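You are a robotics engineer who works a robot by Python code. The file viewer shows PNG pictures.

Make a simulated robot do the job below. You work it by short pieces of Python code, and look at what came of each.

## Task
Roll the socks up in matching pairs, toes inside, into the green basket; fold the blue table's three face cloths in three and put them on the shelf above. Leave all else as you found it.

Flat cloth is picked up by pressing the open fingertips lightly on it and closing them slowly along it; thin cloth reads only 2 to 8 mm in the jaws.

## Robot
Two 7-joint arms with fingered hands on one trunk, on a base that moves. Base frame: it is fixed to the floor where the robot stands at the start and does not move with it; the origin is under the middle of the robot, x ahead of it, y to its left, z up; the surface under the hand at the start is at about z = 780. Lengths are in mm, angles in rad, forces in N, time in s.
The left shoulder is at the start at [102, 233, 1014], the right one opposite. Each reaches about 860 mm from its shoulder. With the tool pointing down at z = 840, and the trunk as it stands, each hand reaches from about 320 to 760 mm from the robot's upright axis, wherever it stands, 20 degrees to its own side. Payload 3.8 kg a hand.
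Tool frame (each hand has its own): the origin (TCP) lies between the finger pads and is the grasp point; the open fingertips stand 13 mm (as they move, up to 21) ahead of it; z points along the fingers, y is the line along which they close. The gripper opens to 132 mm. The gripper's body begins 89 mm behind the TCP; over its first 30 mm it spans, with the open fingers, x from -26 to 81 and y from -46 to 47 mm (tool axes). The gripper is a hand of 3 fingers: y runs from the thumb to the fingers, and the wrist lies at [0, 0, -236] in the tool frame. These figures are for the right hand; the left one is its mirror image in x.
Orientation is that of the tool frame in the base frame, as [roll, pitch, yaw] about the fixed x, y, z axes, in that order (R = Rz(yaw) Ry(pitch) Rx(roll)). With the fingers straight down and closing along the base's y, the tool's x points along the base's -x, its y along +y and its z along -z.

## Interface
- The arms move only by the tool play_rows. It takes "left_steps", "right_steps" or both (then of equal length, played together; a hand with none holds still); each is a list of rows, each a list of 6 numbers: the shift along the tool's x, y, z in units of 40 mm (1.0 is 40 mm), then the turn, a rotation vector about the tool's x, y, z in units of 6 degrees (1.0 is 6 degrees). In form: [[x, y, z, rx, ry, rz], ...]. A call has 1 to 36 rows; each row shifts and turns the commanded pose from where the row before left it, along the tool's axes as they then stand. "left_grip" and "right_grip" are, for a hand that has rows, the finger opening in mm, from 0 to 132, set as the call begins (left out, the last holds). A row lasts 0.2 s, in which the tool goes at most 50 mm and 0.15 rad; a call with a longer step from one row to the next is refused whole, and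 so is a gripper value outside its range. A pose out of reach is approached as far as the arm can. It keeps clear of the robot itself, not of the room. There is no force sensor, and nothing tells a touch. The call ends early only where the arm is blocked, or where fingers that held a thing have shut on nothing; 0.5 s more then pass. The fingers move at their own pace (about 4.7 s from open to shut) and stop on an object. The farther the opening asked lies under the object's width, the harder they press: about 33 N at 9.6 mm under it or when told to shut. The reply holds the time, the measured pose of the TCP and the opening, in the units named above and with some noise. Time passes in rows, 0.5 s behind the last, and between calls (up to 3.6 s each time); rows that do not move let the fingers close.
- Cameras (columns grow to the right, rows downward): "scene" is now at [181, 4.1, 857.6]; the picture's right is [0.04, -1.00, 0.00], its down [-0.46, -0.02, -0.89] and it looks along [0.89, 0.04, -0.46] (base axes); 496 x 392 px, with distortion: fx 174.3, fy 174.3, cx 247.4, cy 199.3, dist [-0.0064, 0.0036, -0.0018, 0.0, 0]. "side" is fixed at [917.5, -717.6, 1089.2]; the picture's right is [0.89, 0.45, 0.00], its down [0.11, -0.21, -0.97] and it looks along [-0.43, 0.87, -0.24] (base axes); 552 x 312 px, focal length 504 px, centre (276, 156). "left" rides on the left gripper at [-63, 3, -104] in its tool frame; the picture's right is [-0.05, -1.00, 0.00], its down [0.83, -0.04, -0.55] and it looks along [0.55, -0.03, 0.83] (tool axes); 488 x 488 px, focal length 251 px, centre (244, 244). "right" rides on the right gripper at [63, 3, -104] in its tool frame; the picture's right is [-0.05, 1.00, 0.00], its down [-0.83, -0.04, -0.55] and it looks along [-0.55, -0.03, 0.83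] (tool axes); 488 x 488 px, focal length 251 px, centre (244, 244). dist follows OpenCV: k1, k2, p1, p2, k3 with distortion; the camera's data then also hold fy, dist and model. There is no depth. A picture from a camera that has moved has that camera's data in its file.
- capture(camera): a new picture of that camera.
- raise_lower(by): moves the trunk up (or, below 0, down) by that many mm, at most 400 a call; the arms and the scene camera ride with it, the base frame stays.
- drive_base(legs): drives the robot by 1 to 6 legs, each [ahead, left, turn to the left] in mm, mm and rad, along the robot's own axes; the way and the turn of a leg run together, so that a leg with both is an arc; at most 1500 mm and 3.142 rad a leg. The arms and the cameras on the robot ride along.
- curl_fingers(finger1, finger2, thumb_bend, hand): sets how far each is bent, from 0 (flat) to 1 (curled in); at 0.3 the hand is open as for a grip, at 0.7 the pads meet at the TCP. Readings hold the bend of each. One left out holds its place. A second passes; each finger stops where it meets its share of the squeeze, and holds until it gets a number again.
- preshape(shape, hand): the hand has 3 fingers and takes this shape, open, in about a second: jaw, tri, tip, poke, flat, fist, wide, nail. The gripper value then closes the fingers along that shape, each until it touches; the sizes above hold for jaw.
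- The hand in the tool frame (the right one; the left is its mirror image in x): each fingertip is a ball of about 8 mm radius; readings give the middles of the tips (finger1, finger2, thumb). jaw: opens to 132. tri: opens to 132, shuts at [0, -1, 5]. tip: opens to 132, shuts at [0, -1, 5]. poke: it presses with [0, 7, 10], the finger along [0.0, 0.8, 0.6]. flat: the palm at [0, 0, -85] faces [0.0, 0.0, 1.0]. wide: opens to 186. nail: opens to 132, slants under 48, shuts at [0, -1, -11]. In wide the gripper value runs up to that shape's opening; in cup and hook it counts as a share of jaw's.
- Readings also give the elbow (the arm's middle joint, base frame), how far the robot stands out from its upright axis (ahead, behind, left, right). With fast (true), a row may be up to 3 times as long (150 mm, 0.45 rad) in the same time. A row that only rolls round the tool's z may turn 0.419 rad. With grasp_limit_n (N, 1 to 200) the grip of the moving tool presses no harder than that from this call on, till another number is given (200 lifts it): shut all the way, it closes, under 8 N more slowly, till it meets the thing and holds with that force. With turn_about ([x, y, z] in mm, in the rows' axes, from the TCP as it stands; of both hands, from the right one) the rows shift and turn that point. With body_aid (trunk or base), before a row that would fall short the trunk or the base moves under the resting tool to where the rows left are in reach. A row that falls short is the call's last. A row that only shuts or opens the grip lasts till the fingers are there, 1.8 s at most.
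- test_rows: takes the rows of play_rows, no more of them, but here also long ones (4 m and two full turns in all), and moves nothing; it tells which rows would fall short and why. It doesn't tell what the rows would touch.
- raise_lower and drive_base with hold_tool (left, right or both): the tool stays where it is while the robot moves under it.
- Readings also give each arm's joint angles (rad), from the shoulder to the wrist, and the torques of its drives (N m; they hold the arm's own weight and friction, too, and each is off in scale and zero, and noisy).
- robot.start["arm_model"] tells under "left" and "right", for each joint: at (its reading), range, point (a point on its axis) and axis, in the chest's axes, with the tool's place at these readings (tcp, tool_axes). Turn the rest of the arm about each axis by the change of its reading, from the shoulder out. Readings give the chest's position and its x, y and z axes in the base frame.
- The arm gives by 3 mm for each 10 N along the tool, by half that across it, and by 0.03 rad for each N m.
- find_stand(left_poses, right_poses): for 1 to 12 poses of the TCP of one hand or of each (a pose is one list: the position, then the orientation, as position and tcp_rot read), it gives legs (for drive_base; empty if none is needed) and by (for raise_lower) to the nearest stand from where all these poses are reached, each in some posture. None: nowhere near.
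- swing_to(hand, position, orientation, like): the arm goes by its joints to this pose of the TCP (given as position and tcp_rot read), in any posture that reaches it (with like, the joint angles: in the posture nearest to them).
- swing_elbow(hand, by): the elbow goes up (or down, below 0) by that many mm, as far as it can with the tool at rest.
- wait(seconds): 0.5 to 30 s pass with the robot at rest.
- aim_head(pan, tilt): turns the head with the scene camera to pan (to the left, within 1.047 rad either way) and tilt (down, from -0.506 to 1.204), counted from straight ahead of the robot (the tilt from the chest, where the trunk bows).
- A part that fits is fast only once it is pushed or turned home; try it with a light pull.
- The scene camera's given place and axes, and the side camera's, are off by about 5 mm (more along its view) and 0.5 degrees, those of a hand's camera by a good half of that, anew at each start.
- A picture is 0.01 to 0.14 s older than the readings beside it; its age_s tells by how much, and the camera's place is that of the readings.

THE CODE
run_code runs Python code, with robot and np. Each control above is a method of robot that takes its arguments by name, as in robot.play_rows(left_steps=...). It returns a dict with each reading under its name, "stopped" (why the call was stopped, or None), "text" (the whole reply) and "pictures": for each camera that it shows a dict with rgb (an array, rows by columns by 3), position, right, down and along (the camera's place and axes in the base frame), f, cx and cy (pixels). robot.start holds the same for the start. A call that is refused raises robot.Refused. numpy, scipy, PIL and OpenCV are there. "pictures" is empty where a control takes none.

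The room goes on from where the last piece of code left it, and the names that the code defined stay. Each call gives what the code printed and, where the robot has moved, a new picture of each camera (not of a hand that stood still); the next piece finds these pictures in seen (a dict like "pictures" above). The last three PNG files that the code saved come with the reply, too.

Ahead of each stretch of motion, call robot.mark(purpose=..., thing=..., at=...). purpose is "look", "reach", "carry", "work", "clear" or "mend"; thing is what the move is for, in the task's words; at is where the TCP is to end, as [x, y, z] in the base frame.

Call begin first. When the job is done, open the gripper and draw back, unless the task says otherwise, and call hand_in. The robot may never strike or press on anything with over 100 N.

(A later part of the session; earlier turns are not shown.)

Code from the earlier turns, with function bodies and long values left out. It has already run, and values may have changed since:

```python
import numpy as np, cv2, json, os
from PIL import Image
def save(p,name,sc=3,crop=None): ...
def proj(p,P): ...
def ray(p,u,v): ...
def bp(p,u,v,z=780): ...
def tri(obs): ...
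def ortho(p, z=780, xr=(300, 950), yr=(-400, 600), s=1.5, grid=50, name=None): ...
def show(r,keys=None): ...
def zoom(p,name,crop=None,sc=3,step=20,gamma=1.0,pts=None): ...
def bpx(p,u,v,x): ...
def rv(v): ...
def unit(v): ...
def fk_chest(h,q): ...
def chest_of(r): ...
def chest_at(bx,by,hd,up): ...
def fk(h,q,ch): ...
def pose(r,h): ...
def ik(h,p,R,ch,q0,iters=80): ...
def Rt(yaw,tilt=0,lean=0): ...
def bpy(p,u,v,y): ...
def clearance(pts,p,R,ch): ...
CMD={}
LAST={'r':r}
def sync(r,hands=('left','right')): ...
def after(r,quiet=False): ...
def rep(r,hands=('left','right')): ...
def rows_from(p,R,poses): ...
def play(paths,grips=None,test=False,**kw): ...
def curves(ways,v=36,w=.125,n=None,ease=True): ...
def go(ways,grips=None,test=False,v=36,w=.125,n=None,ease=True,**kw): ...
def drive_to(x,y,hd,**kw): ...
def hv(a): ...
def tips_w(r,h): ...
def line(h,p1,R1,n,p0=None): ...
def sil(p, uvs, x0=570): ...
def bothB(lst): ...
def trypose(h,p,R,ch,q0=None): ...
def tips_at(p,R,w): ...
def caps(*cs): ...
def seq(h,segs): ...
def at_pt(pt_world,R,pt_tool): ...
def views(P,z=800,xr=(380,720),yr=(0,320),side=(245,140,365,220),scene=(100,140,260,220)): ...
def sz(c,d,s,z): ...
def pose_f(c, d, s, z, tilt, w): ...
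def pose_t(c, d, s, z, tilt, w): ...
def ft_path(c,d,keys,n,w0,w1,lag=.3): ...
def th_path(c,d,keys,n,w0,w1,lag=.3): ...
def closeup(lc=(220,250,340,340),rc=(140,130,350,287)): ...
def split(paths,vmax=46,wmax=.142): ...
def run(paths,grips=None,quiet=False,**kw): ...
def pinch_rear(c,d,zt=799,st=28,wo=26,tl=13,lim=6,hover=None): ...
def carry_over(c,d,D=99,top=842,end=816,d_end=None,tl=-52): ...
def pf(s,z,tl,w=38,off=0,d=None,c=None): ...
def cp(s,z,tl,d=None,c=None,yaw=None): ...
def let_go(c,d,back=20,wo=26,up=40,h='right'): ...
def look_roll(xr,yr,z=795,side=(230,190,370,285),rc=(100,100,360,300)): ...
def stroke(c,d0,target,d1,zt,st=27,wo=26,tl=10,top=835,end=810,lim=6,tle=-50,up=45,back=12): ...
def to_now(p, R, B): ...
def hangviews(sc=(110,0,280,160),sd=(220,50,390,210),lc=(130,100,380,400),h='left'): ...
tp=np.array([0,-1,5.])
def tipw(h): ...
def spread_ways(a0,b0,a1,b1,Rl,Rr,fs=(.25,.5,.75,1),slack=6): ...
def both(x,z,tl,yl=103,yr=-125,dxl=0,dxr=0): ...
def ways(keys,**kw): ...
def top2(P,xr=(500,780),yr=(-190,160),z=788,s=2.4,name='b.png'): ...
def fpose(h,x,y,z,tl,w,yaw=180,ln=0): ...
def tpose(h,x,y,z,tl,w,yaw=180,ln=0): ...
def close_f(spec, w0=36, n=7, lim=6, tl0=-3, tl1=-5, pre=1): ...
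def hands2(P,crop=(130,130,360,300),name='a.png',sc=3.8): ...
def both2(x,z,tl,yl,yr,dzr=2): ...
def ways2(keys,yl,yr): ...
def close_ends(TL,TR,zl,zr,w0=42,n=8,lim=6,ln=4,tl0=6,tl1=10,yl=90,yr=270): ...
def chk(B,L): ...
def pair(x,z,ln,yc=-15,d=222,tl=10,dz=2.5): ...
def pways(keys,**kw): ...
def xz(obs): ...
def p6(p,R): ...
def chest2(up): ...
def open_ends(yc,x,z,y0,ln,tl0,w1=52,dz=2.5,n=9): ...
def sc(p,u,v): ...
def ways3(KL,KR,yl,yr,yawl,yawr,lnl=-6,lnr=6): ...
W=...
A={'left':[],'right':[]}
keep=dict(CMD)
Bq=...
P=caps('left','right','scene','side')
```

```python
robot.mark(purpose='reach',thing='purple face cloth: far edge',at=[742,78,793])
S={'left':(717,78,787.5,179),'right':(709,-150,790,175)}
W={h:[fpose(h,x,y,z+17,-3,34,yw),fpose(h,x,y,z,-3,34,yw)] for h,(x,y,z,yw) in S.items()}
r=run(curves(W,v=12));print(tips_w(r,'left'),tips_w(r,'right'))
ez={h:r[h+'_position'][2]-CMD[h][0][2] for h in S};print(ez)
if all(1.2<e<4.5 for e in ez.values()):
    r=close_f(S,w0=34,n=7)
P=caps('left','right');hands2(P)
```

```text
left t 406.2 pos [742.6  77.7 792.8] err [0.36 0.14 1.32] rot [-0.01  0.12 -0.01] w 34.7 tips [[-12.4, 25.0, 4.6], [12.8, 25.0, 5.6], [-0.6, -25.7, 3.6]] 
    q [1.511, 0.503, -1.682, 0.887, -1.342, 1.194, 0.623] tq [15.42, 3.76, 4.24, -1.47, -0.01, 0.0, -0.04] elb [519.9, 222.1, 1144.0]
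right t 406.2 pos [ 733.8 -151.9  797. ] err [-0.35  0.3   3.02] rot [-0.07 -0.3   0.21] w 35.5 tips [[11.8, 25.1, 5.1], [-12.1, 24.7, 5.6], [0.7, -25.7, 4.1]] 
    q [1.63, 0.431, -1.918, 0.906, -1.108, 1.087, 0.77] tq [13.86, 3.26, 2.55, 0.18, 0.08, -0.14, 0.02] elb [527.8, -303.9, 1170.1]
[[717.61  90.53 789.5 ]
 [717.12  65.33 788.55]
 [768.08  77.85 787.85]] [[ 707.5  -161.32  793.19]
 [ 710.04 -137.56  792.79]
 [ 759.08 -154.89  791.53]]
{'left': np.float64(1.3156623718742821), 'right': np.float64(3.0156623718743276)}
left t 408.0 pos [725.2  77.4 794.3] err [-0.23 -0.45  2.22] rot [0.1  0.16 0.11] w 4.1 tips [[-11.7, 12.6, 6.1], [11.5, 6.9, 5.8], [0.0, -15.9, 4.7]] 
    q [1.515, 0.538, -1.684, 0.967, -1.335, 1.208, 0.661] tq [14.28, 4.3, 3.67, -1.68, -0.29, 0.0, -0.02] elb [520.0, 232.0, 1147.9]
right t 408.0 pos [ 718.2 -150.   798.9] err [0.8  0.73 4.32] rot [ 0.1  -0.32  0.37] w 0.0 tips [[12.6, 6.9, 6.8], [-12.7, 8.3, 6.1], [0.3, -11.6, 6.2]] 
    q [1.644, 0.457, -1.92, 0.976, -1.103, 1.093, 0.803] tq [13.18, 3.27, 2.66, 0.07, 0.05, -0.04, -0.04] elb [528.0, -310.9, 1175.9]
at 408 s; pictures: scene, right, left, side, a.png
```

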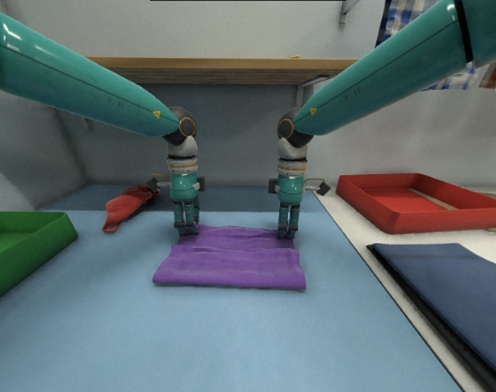

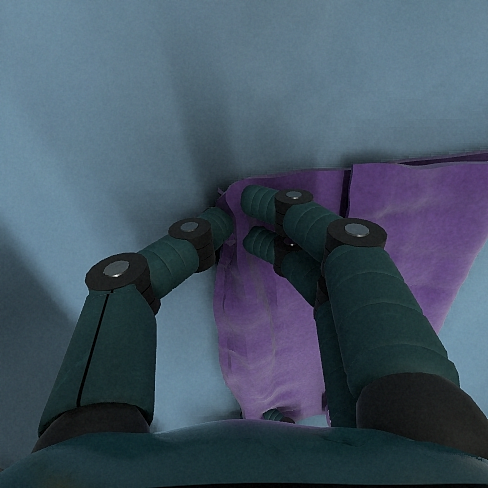

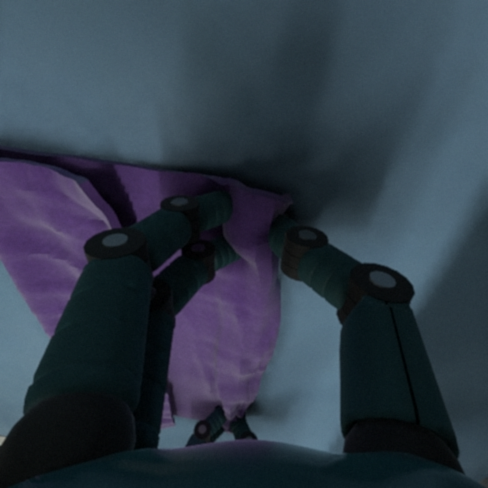

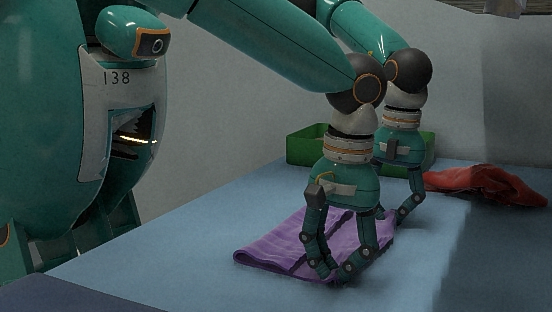

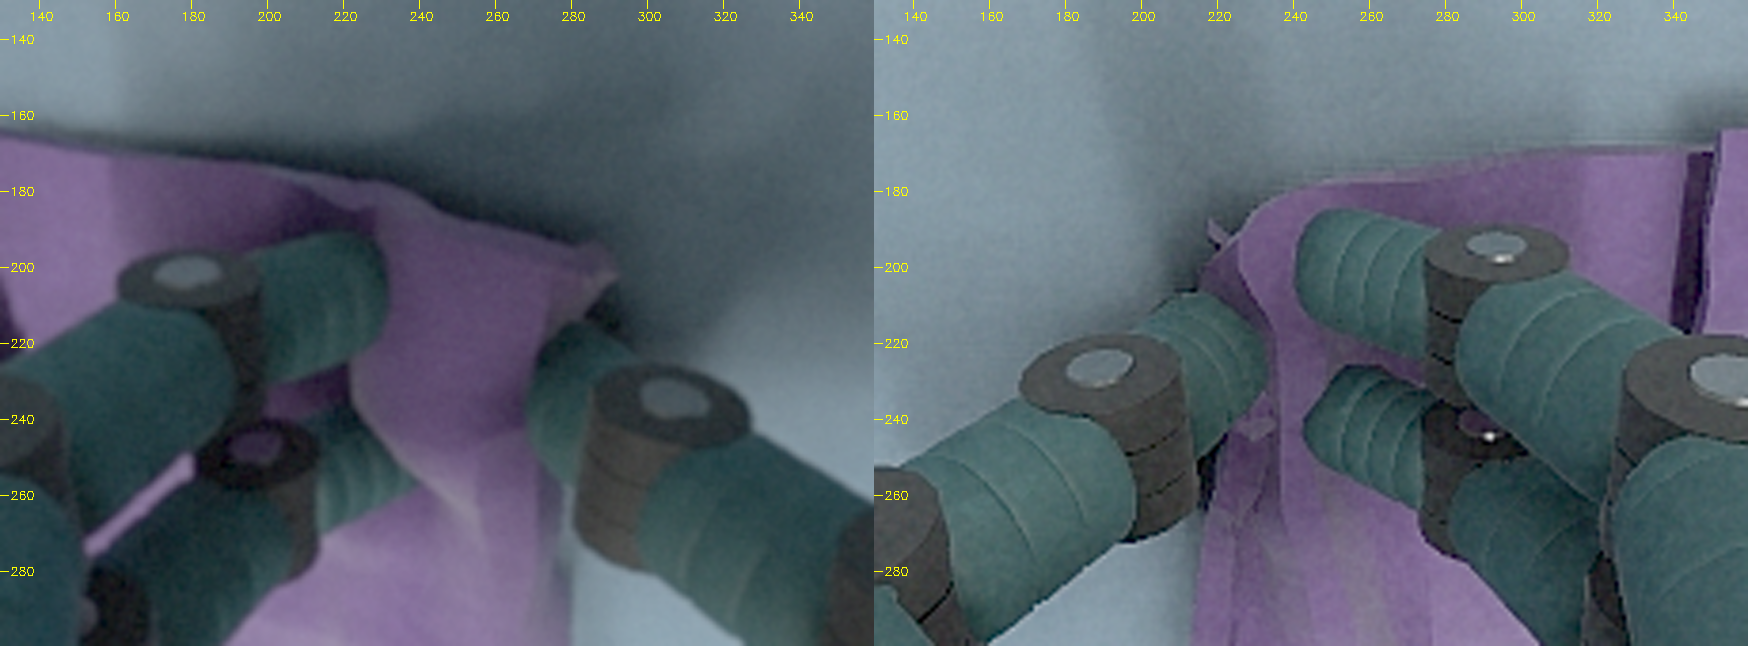

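```python
robot.mark(purpose='work',thing='purple face cloth: fold the last third over',at=[607,79,810])
A={h:line(h,CMD[h][0]+[0,0,8],CMD[h][1],3) for h in('left','right')}
keep=dict(CMD)
for h in A: CMD[h]=A[h][-1]
Bq=curves(ways3([(708,828,4),(668,849,15),(628,834,25),(608,808,29)],[(702,828,4),(666,847,15),(630,834,25),(611,810,29)],80,-148,180,178,lnl=0,lnr=0),v=10,w=.09)
CMD.update(keep)
r=run({h:A[h]+Bq[h] for h in A})
P=caps('left','right','side')
top2(P,xr=(520,740),yr=(-220,150),z=795,s=2.3,name='a.png');zoom(P['side'],'b.png',crop=(200,150,400,300),sc=7,gamma=.6)
```

```text
left t 412.9 pos [605.5  80.4 813.2] err [0.8  0.4  1.31] rot [-0.32 -0.05 -0.09] w 4.1 tips [[-11.4, 9.0, 5.5], [12.2, 5.6, 6.4], [0.4, -13.1, 4.0]] 
    q [1.581, 0.859, -1.929, 2.136, -2.487, 1.119, 1.981] tq [13.0, 3.82, 4.86, 1.29, -0.3, 0.09, 0.04] elb [493.9, 323.1, 1193.9]
right t 412.9 pos [ 607.  -147.2  814.1] err [-0.7   0.68  0.21] rot [-0.49 -0.26  0.36] w 0.0 tips [[12.5, 6.3, 5.2], [-12.5, 6.1, 5.7], [0.3, -11.3, 6.0]] 
    q [1.874, 0.574, -2.197, 2.058, -2.382, 0.96, 2.327] tq [14.28, 4.43, 4.35, 1.02, -0.37, 0.42, -0.02] elb [523.0, -330.1, 1253.9]
at 413 s; pictures: scene, right, left, side, a.png, b.png
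```

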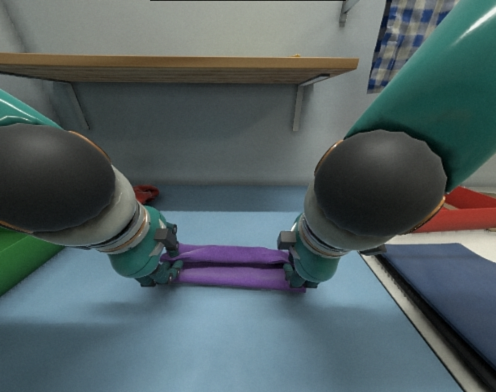

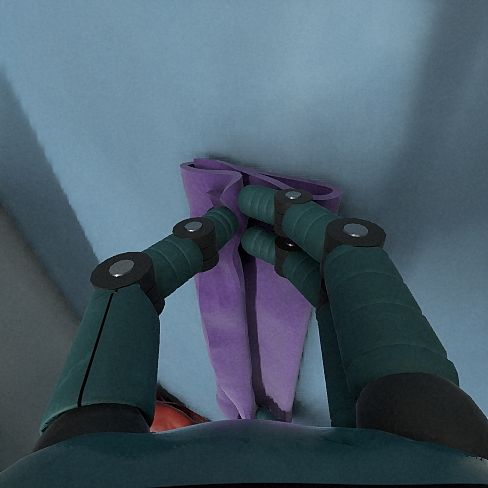

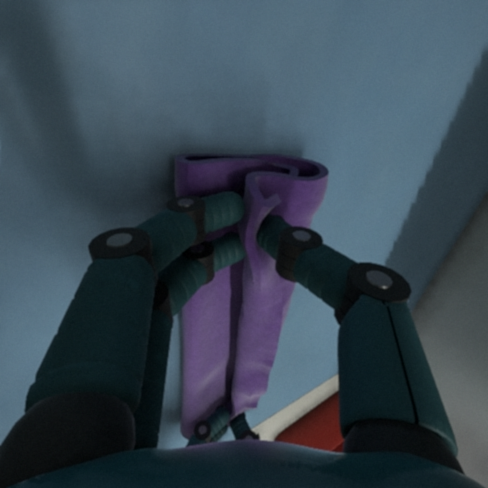

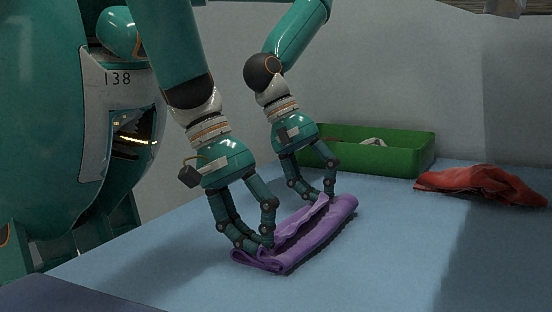

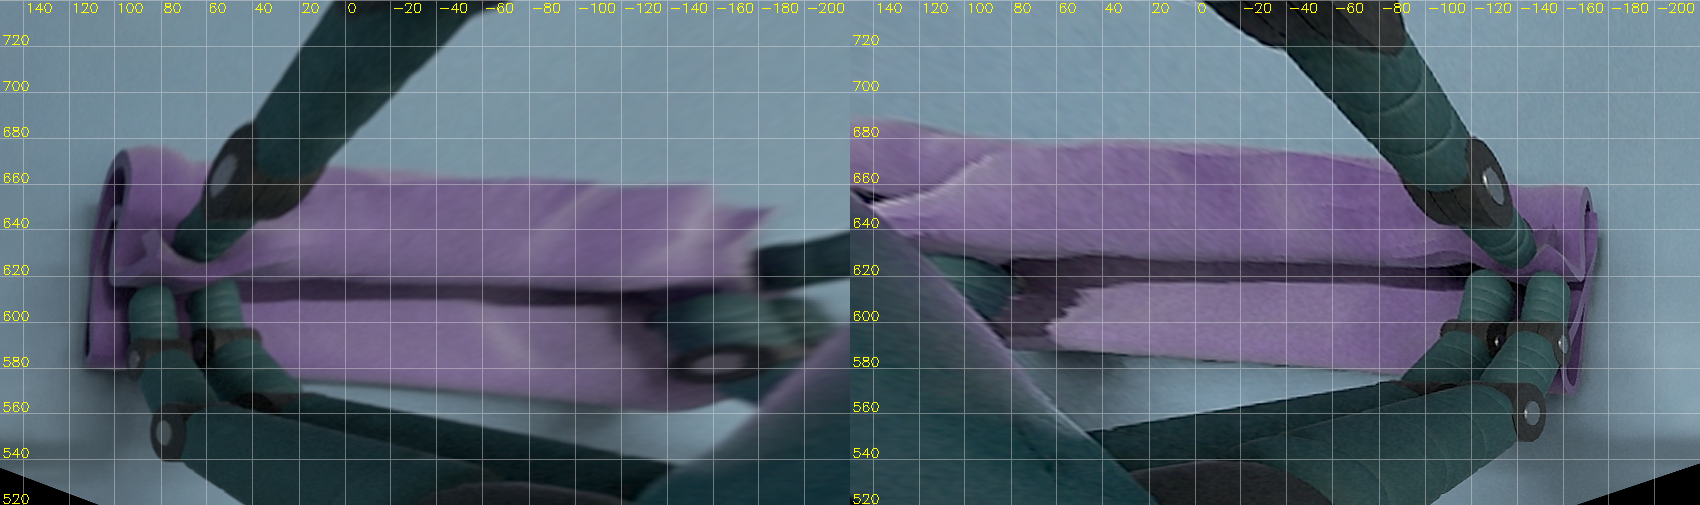

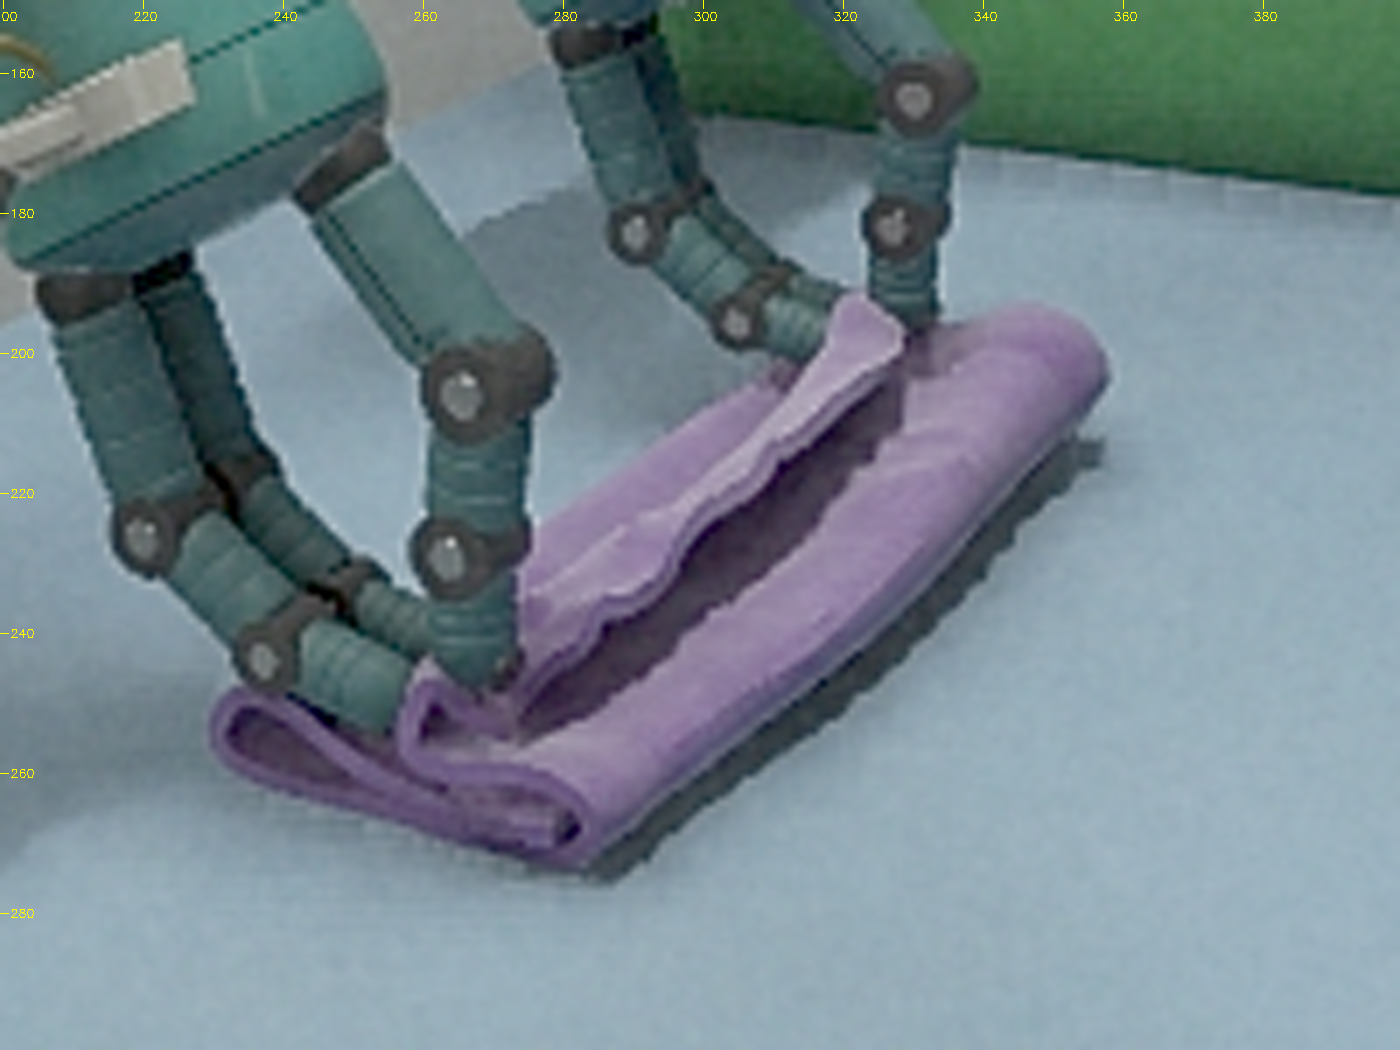

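```python
print(tp)
P=caps('left','right','scene','side')
top2(P)
Image.fromarray(np.hstack([zoom(P[h],None,sc=1.8,gamma=.6) for h in('left','right')])).save('a.png')
zoom(P['side'],'c.png',sc=2.5,gamma=.7)
```

```text
[ 0. -1.  5.]
at 413 s; pictures: b.png, a.png, c.png
```

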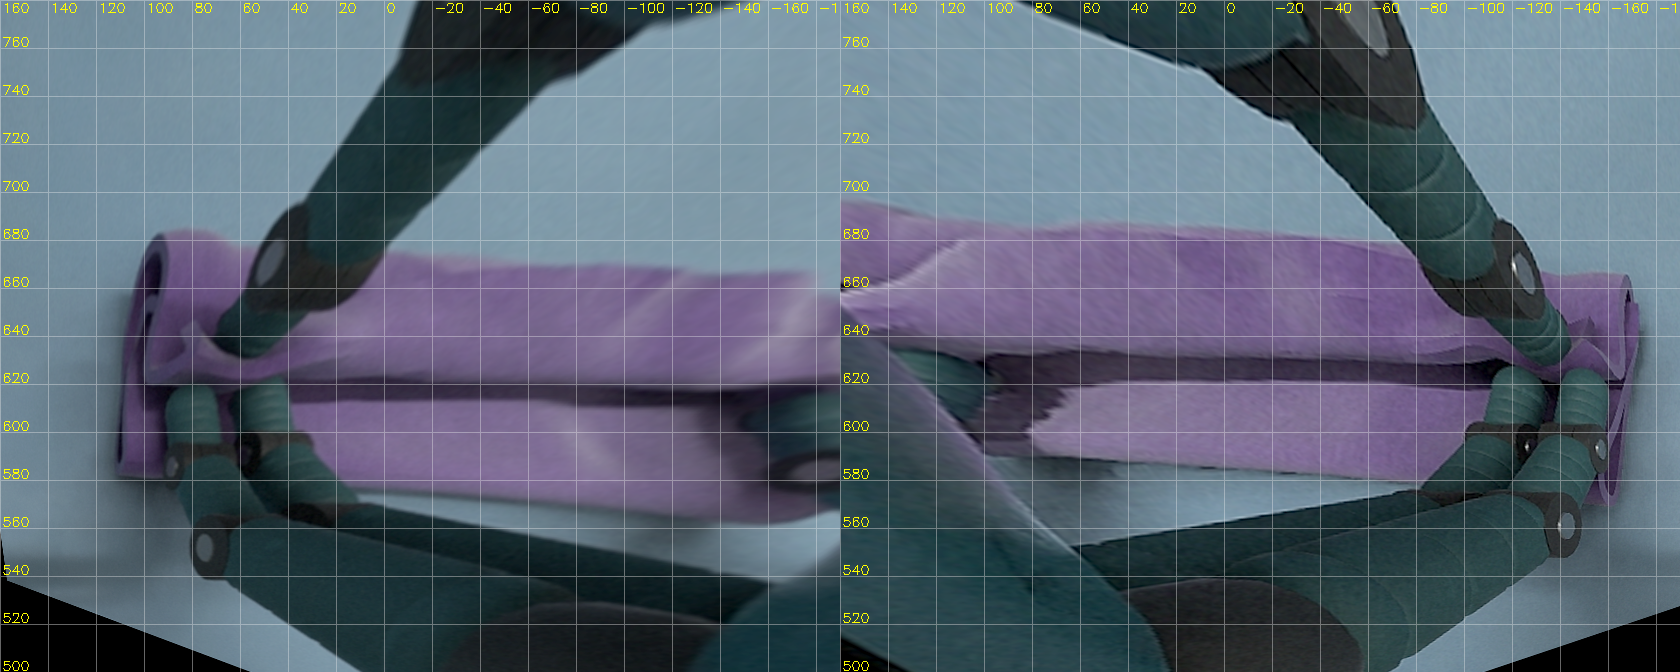

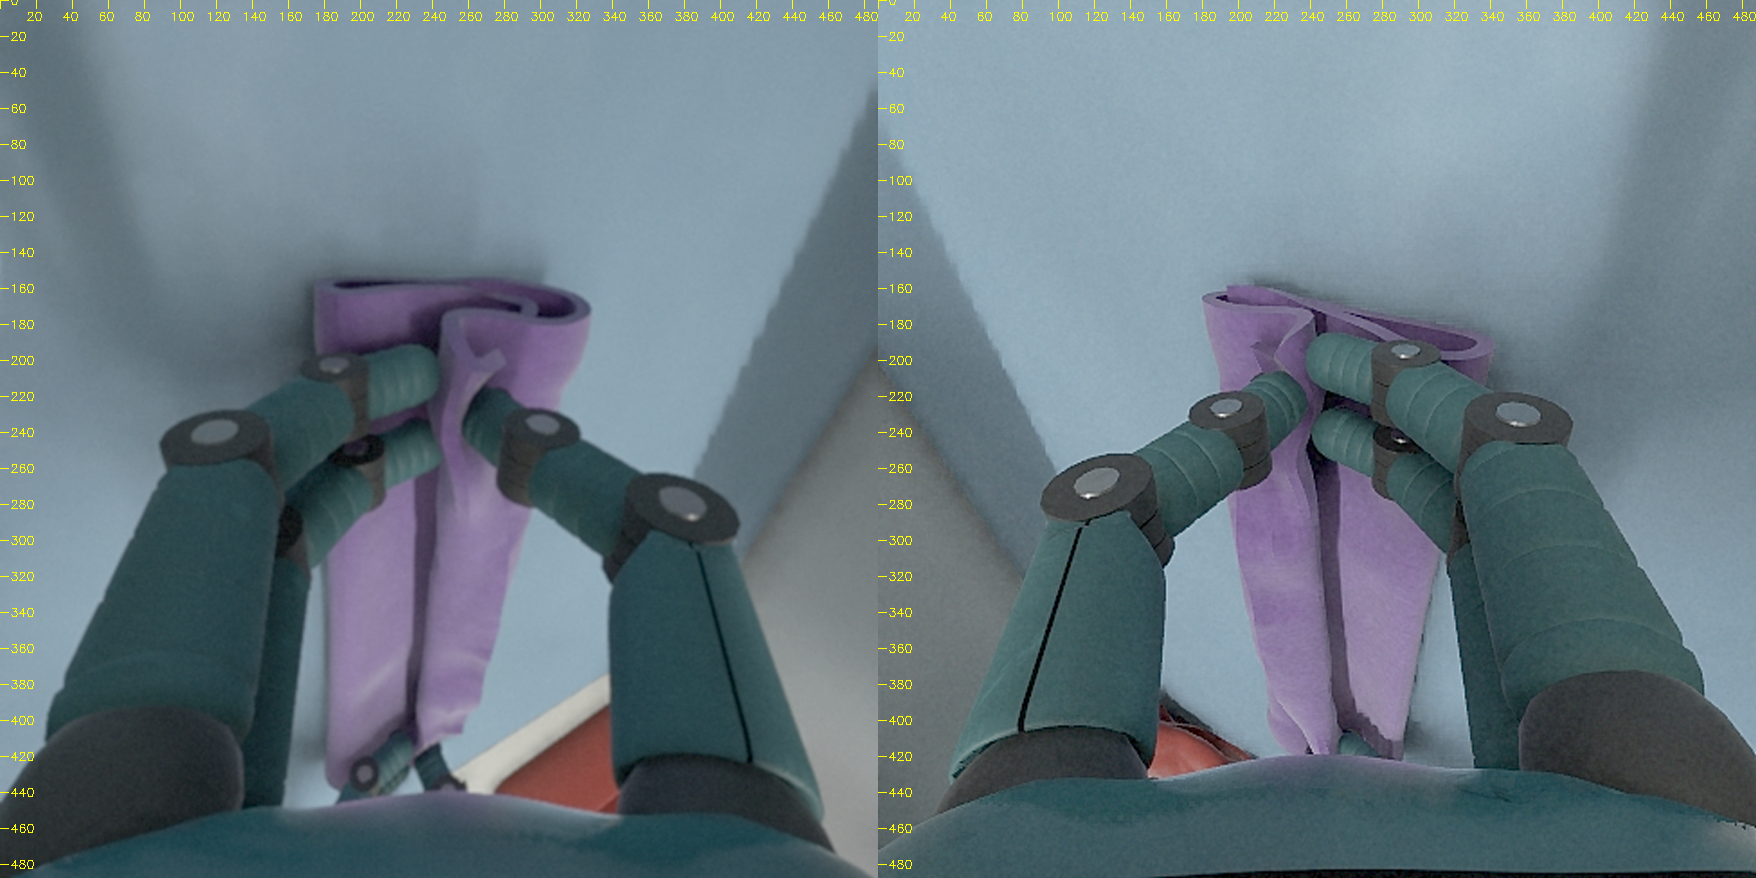

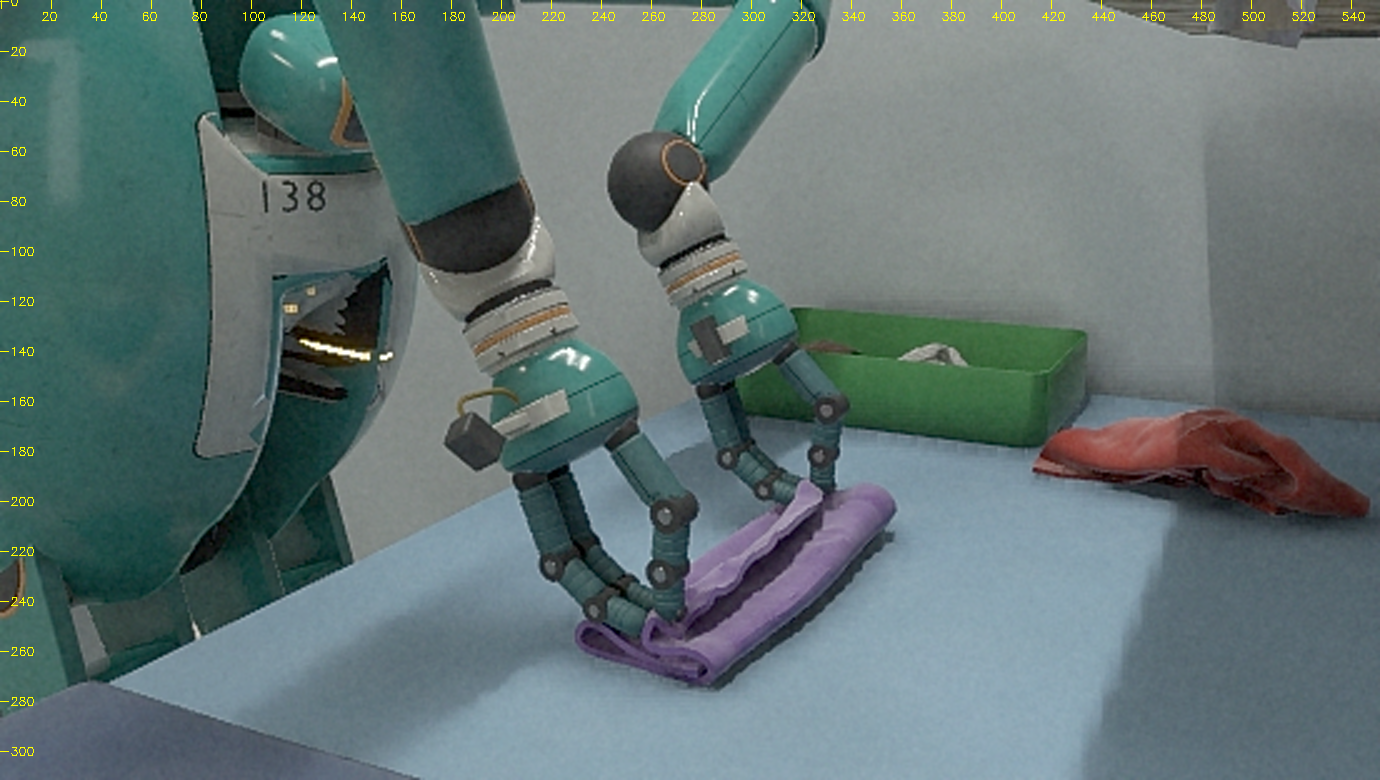

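```python
robot.mark(purpose='clear',thing='purple face cloth',at=[590,80,820])
A={'left':[],'right':[]}
for i in range(10):
    f=(i+1)/10;w=min(58,6+5.6*(i+1.3));tl=29+(6-29)*f
    A['left'].append(fpose('left',600-42*f,80,804+10*f,tl,w,180))
    A['right'].append(fpose('right',603-42*f,-148,806+10*f,tl,w,178))
print(tips_w(LAST['r'],'left'),tips_w(LAST['r'],'right'))
r=run(A,{'left':58,'right':58})
P=caps('left','right','scene','side')
top2(P)
hands2(P,crop=(100,110,390,400),sc=3)
zoom(P['side'],'c.png',crop=(160,130,420,312),sc=5,gamma=.7)
```

```text
[[600.22  91.79 804.06]
 [603.68  68.2  804.9 ]
 [618.91  80.02 815.98]] [[ 603.47 -159.52  806.44]
 [ 604.84 -134.55  806.27]
 [ 619.77 -147.99  814.22]]
left t 415.7 pos [594.8  80.1 824.6] err [0.56 0.1  1.46] rot [-0.01 -0.02 -0.22] w 58.0 tips [[-11.5, 36.9, 4.8], [12.6, 36.6, 4.9], [-0.9, -38.1, 3.9]] 
    q [1.689, 0.862, -1.901, 1.92, -1.759, 0.953, 1.459] tq [14.17, 4.06, 5.82, -0.32, -0.21, -0.07, 0.04] elb [496.1, 314.1, 1230.1]
right t 415.7 pos [ 596.8 -147.9  825.4] err [-0.42  1.36  0.26] rot [-0.18 -0.27  0.22] w 58.0 tips [[12.0, 37.0, 5.8], [-12.1, 37.9, 4.5], [-0.1, -37.7, 4.4]] 
    q [1.909, 0.649, -2.136, 1.852, -1.593, 0.742, 1.58] tq [15.51, 3.54, 4.46, 0.08, -0.15, 0.03, 0.0] elb [515.0, -347.9, 1274.9]
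at 416 s; pictures: scene, right, left, side, b.png, a.png, c.png
```

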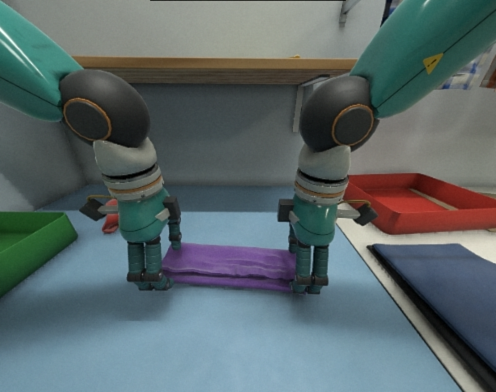

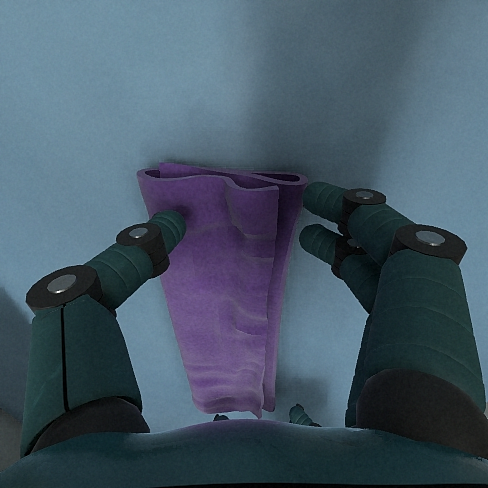

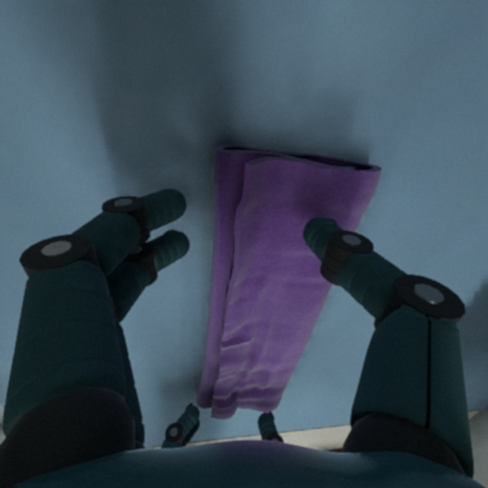

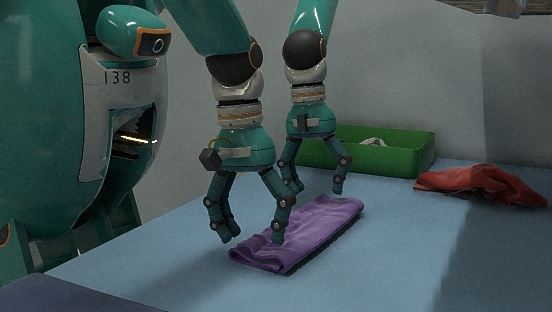

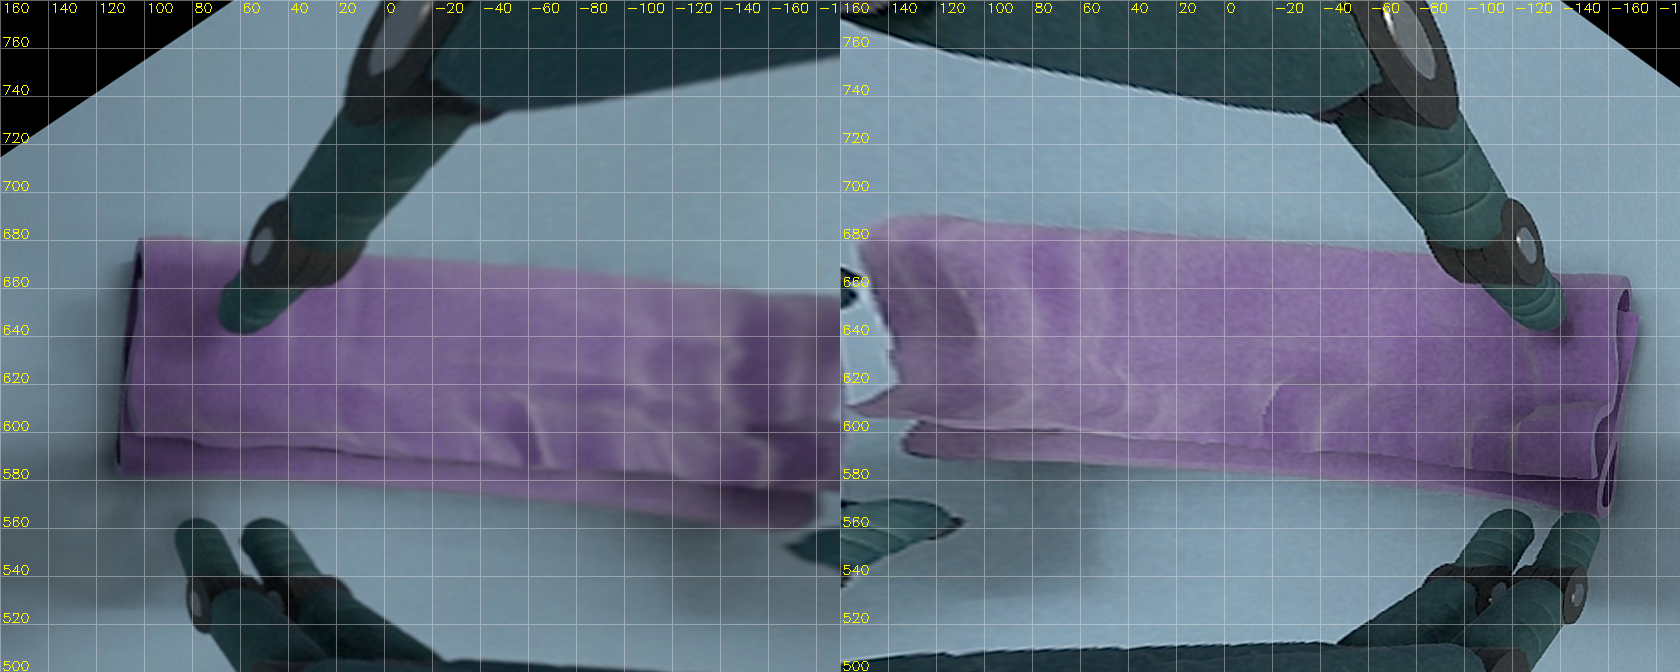

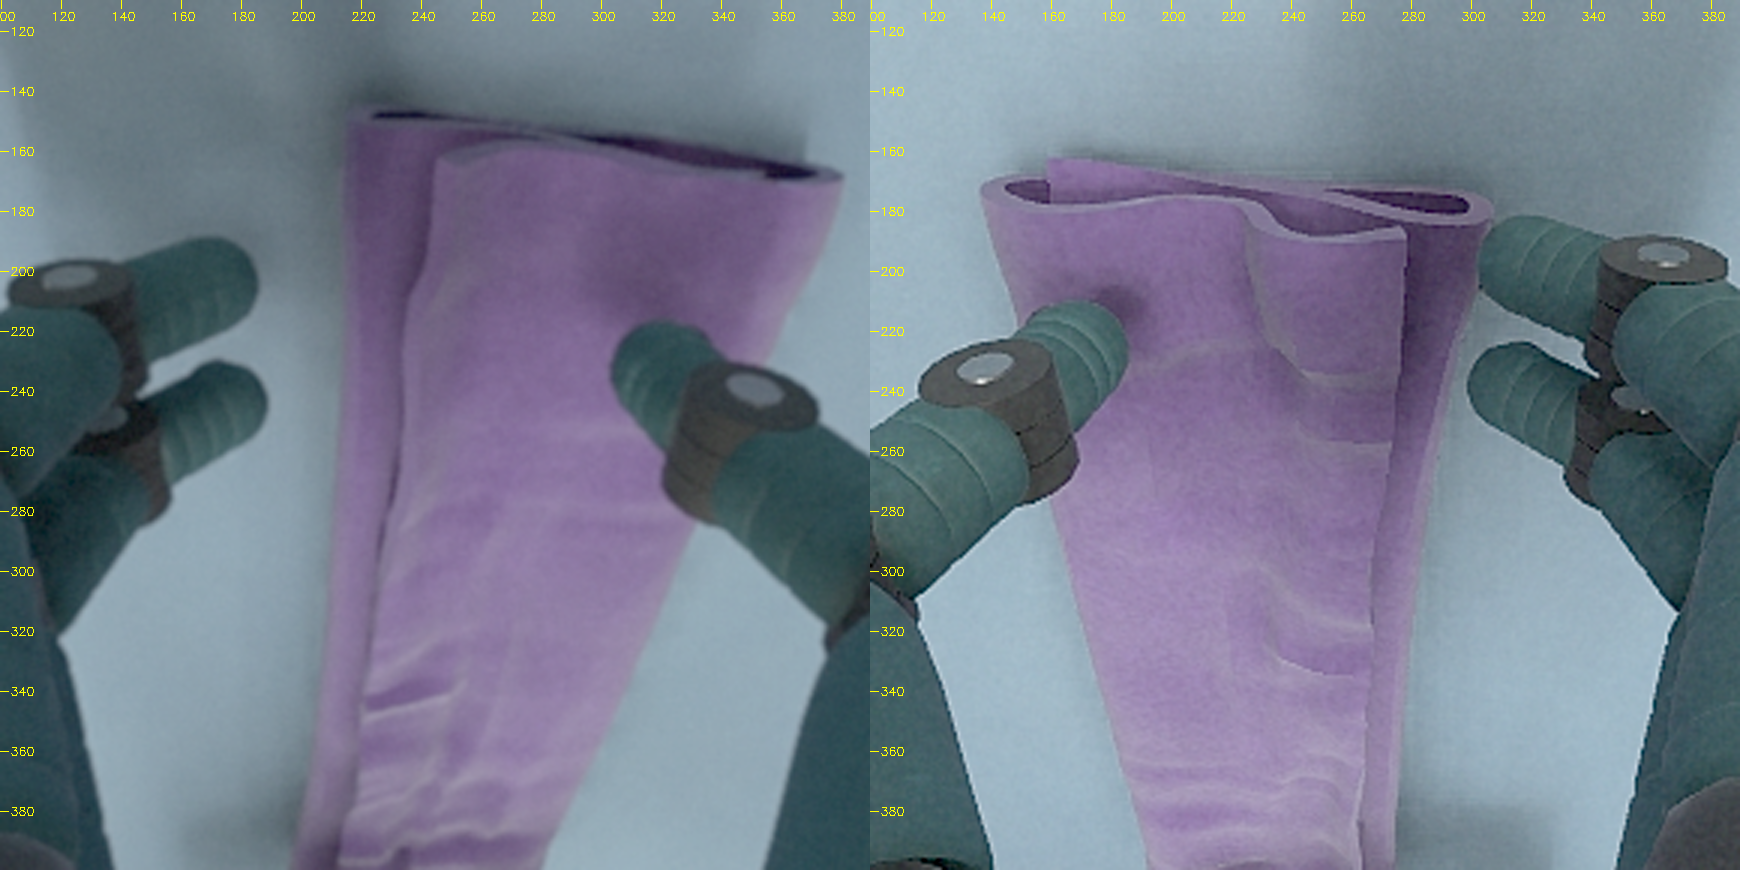

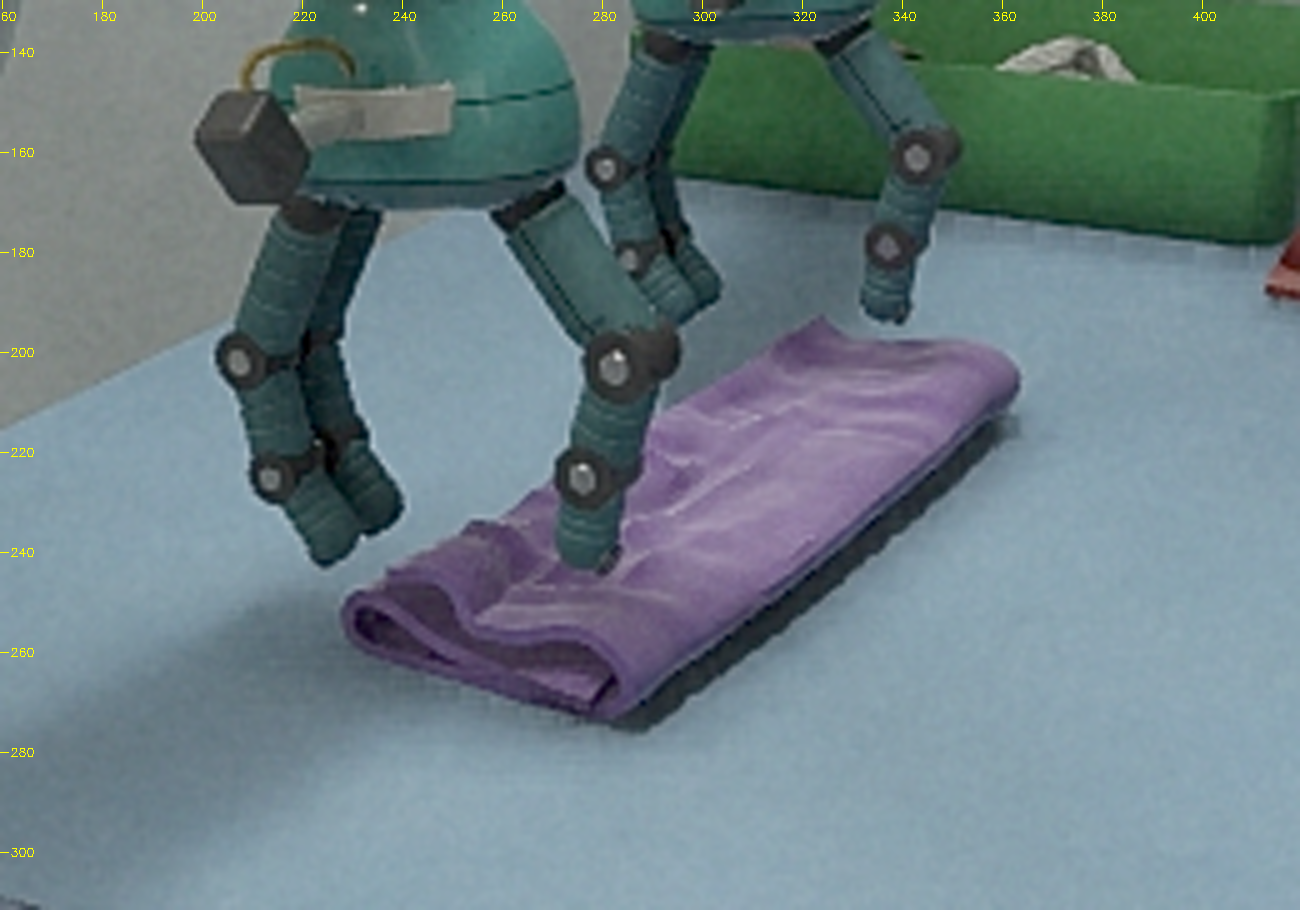

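```python
L,R_=P['left'],P['right']
for z in (785,793,800):
    print(z,'L near',bp(L,216,149,z),'L far',bp(L,380,168,z),'L flap',bp(L,246,162,z),'| R near',bp(R_,307,178,z),'R far',bp(R_,137,172,z),'R inner',bp(R_,160,163,z),'R flap',bp(R_,278,186,z))
S=P['side']
print(tri([(R_,307,178),(S,228,252)]),tri([(R_,137,172),(S,285,267)]),tri([(L,380,168),(S,363,205)]),tri([(L,246,162),(S,324,193)]))
ch=chest_of(LAST['r']) if True else None
print(ch)
```

```text
785 L near [582.32 109.07 785.  ] L far [682.12 101.01 785.  ] L flap [599.29 102.48 785.  ] | R near [ 564.12 -157.85  785.  ] R far [ 665.74 -167.13  785.  ] R inner [ 649.61 -171.61  785.  ] R flap [ 580.73 -153.87  785.  ]
793 L near [582.23 110.94 793.  ] L far [676.48 103.33 793.  ] L flap [598.25 104.72 793.  ] | R near [ 565.07 -160.75  793.  ] R far [ 661.04 -169.51  793.  ] R inner [ 645.81 -173.75  793.  ] R flap [ 580.76 -156.99  793.  ]
800 L near [582.14 112.58 800.  ] L far [671.55 105.35 800.  ] L flap [597.34 106.67 800.  ] | R near [ 565.91 -163.29  800.  ] R far [ 656.93 -171.6   800.  ] R inner [ 642.49 -175.61  800.  ] R flap [ 580.79 -159.72  800.  ]
(array([ 564.3 , -160.72,  791.63]), [0.7639976531543168, 0.7639976531542279]) (array([ 658.6 , -171.17,  794.76]), [1.5222182353663531, 1.522218235366289]) (array([676.37, 104.41, 795.44]), [1.4407674086699647, 1.4407674086701359]) (array([599.16, 109.27, 805.79]), [2.7489092053286615, 2.748909205328607])
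(array([ 161.7,  -58. , 1182.6]), array([[ 0.99, -0.  ,  0.13],
       [ 0.  ,  1.  ,  0.  ],
       [-0.13,  0.  ,  0.99]]))
at 416 s; pictures: none, as the robot has not moved
```

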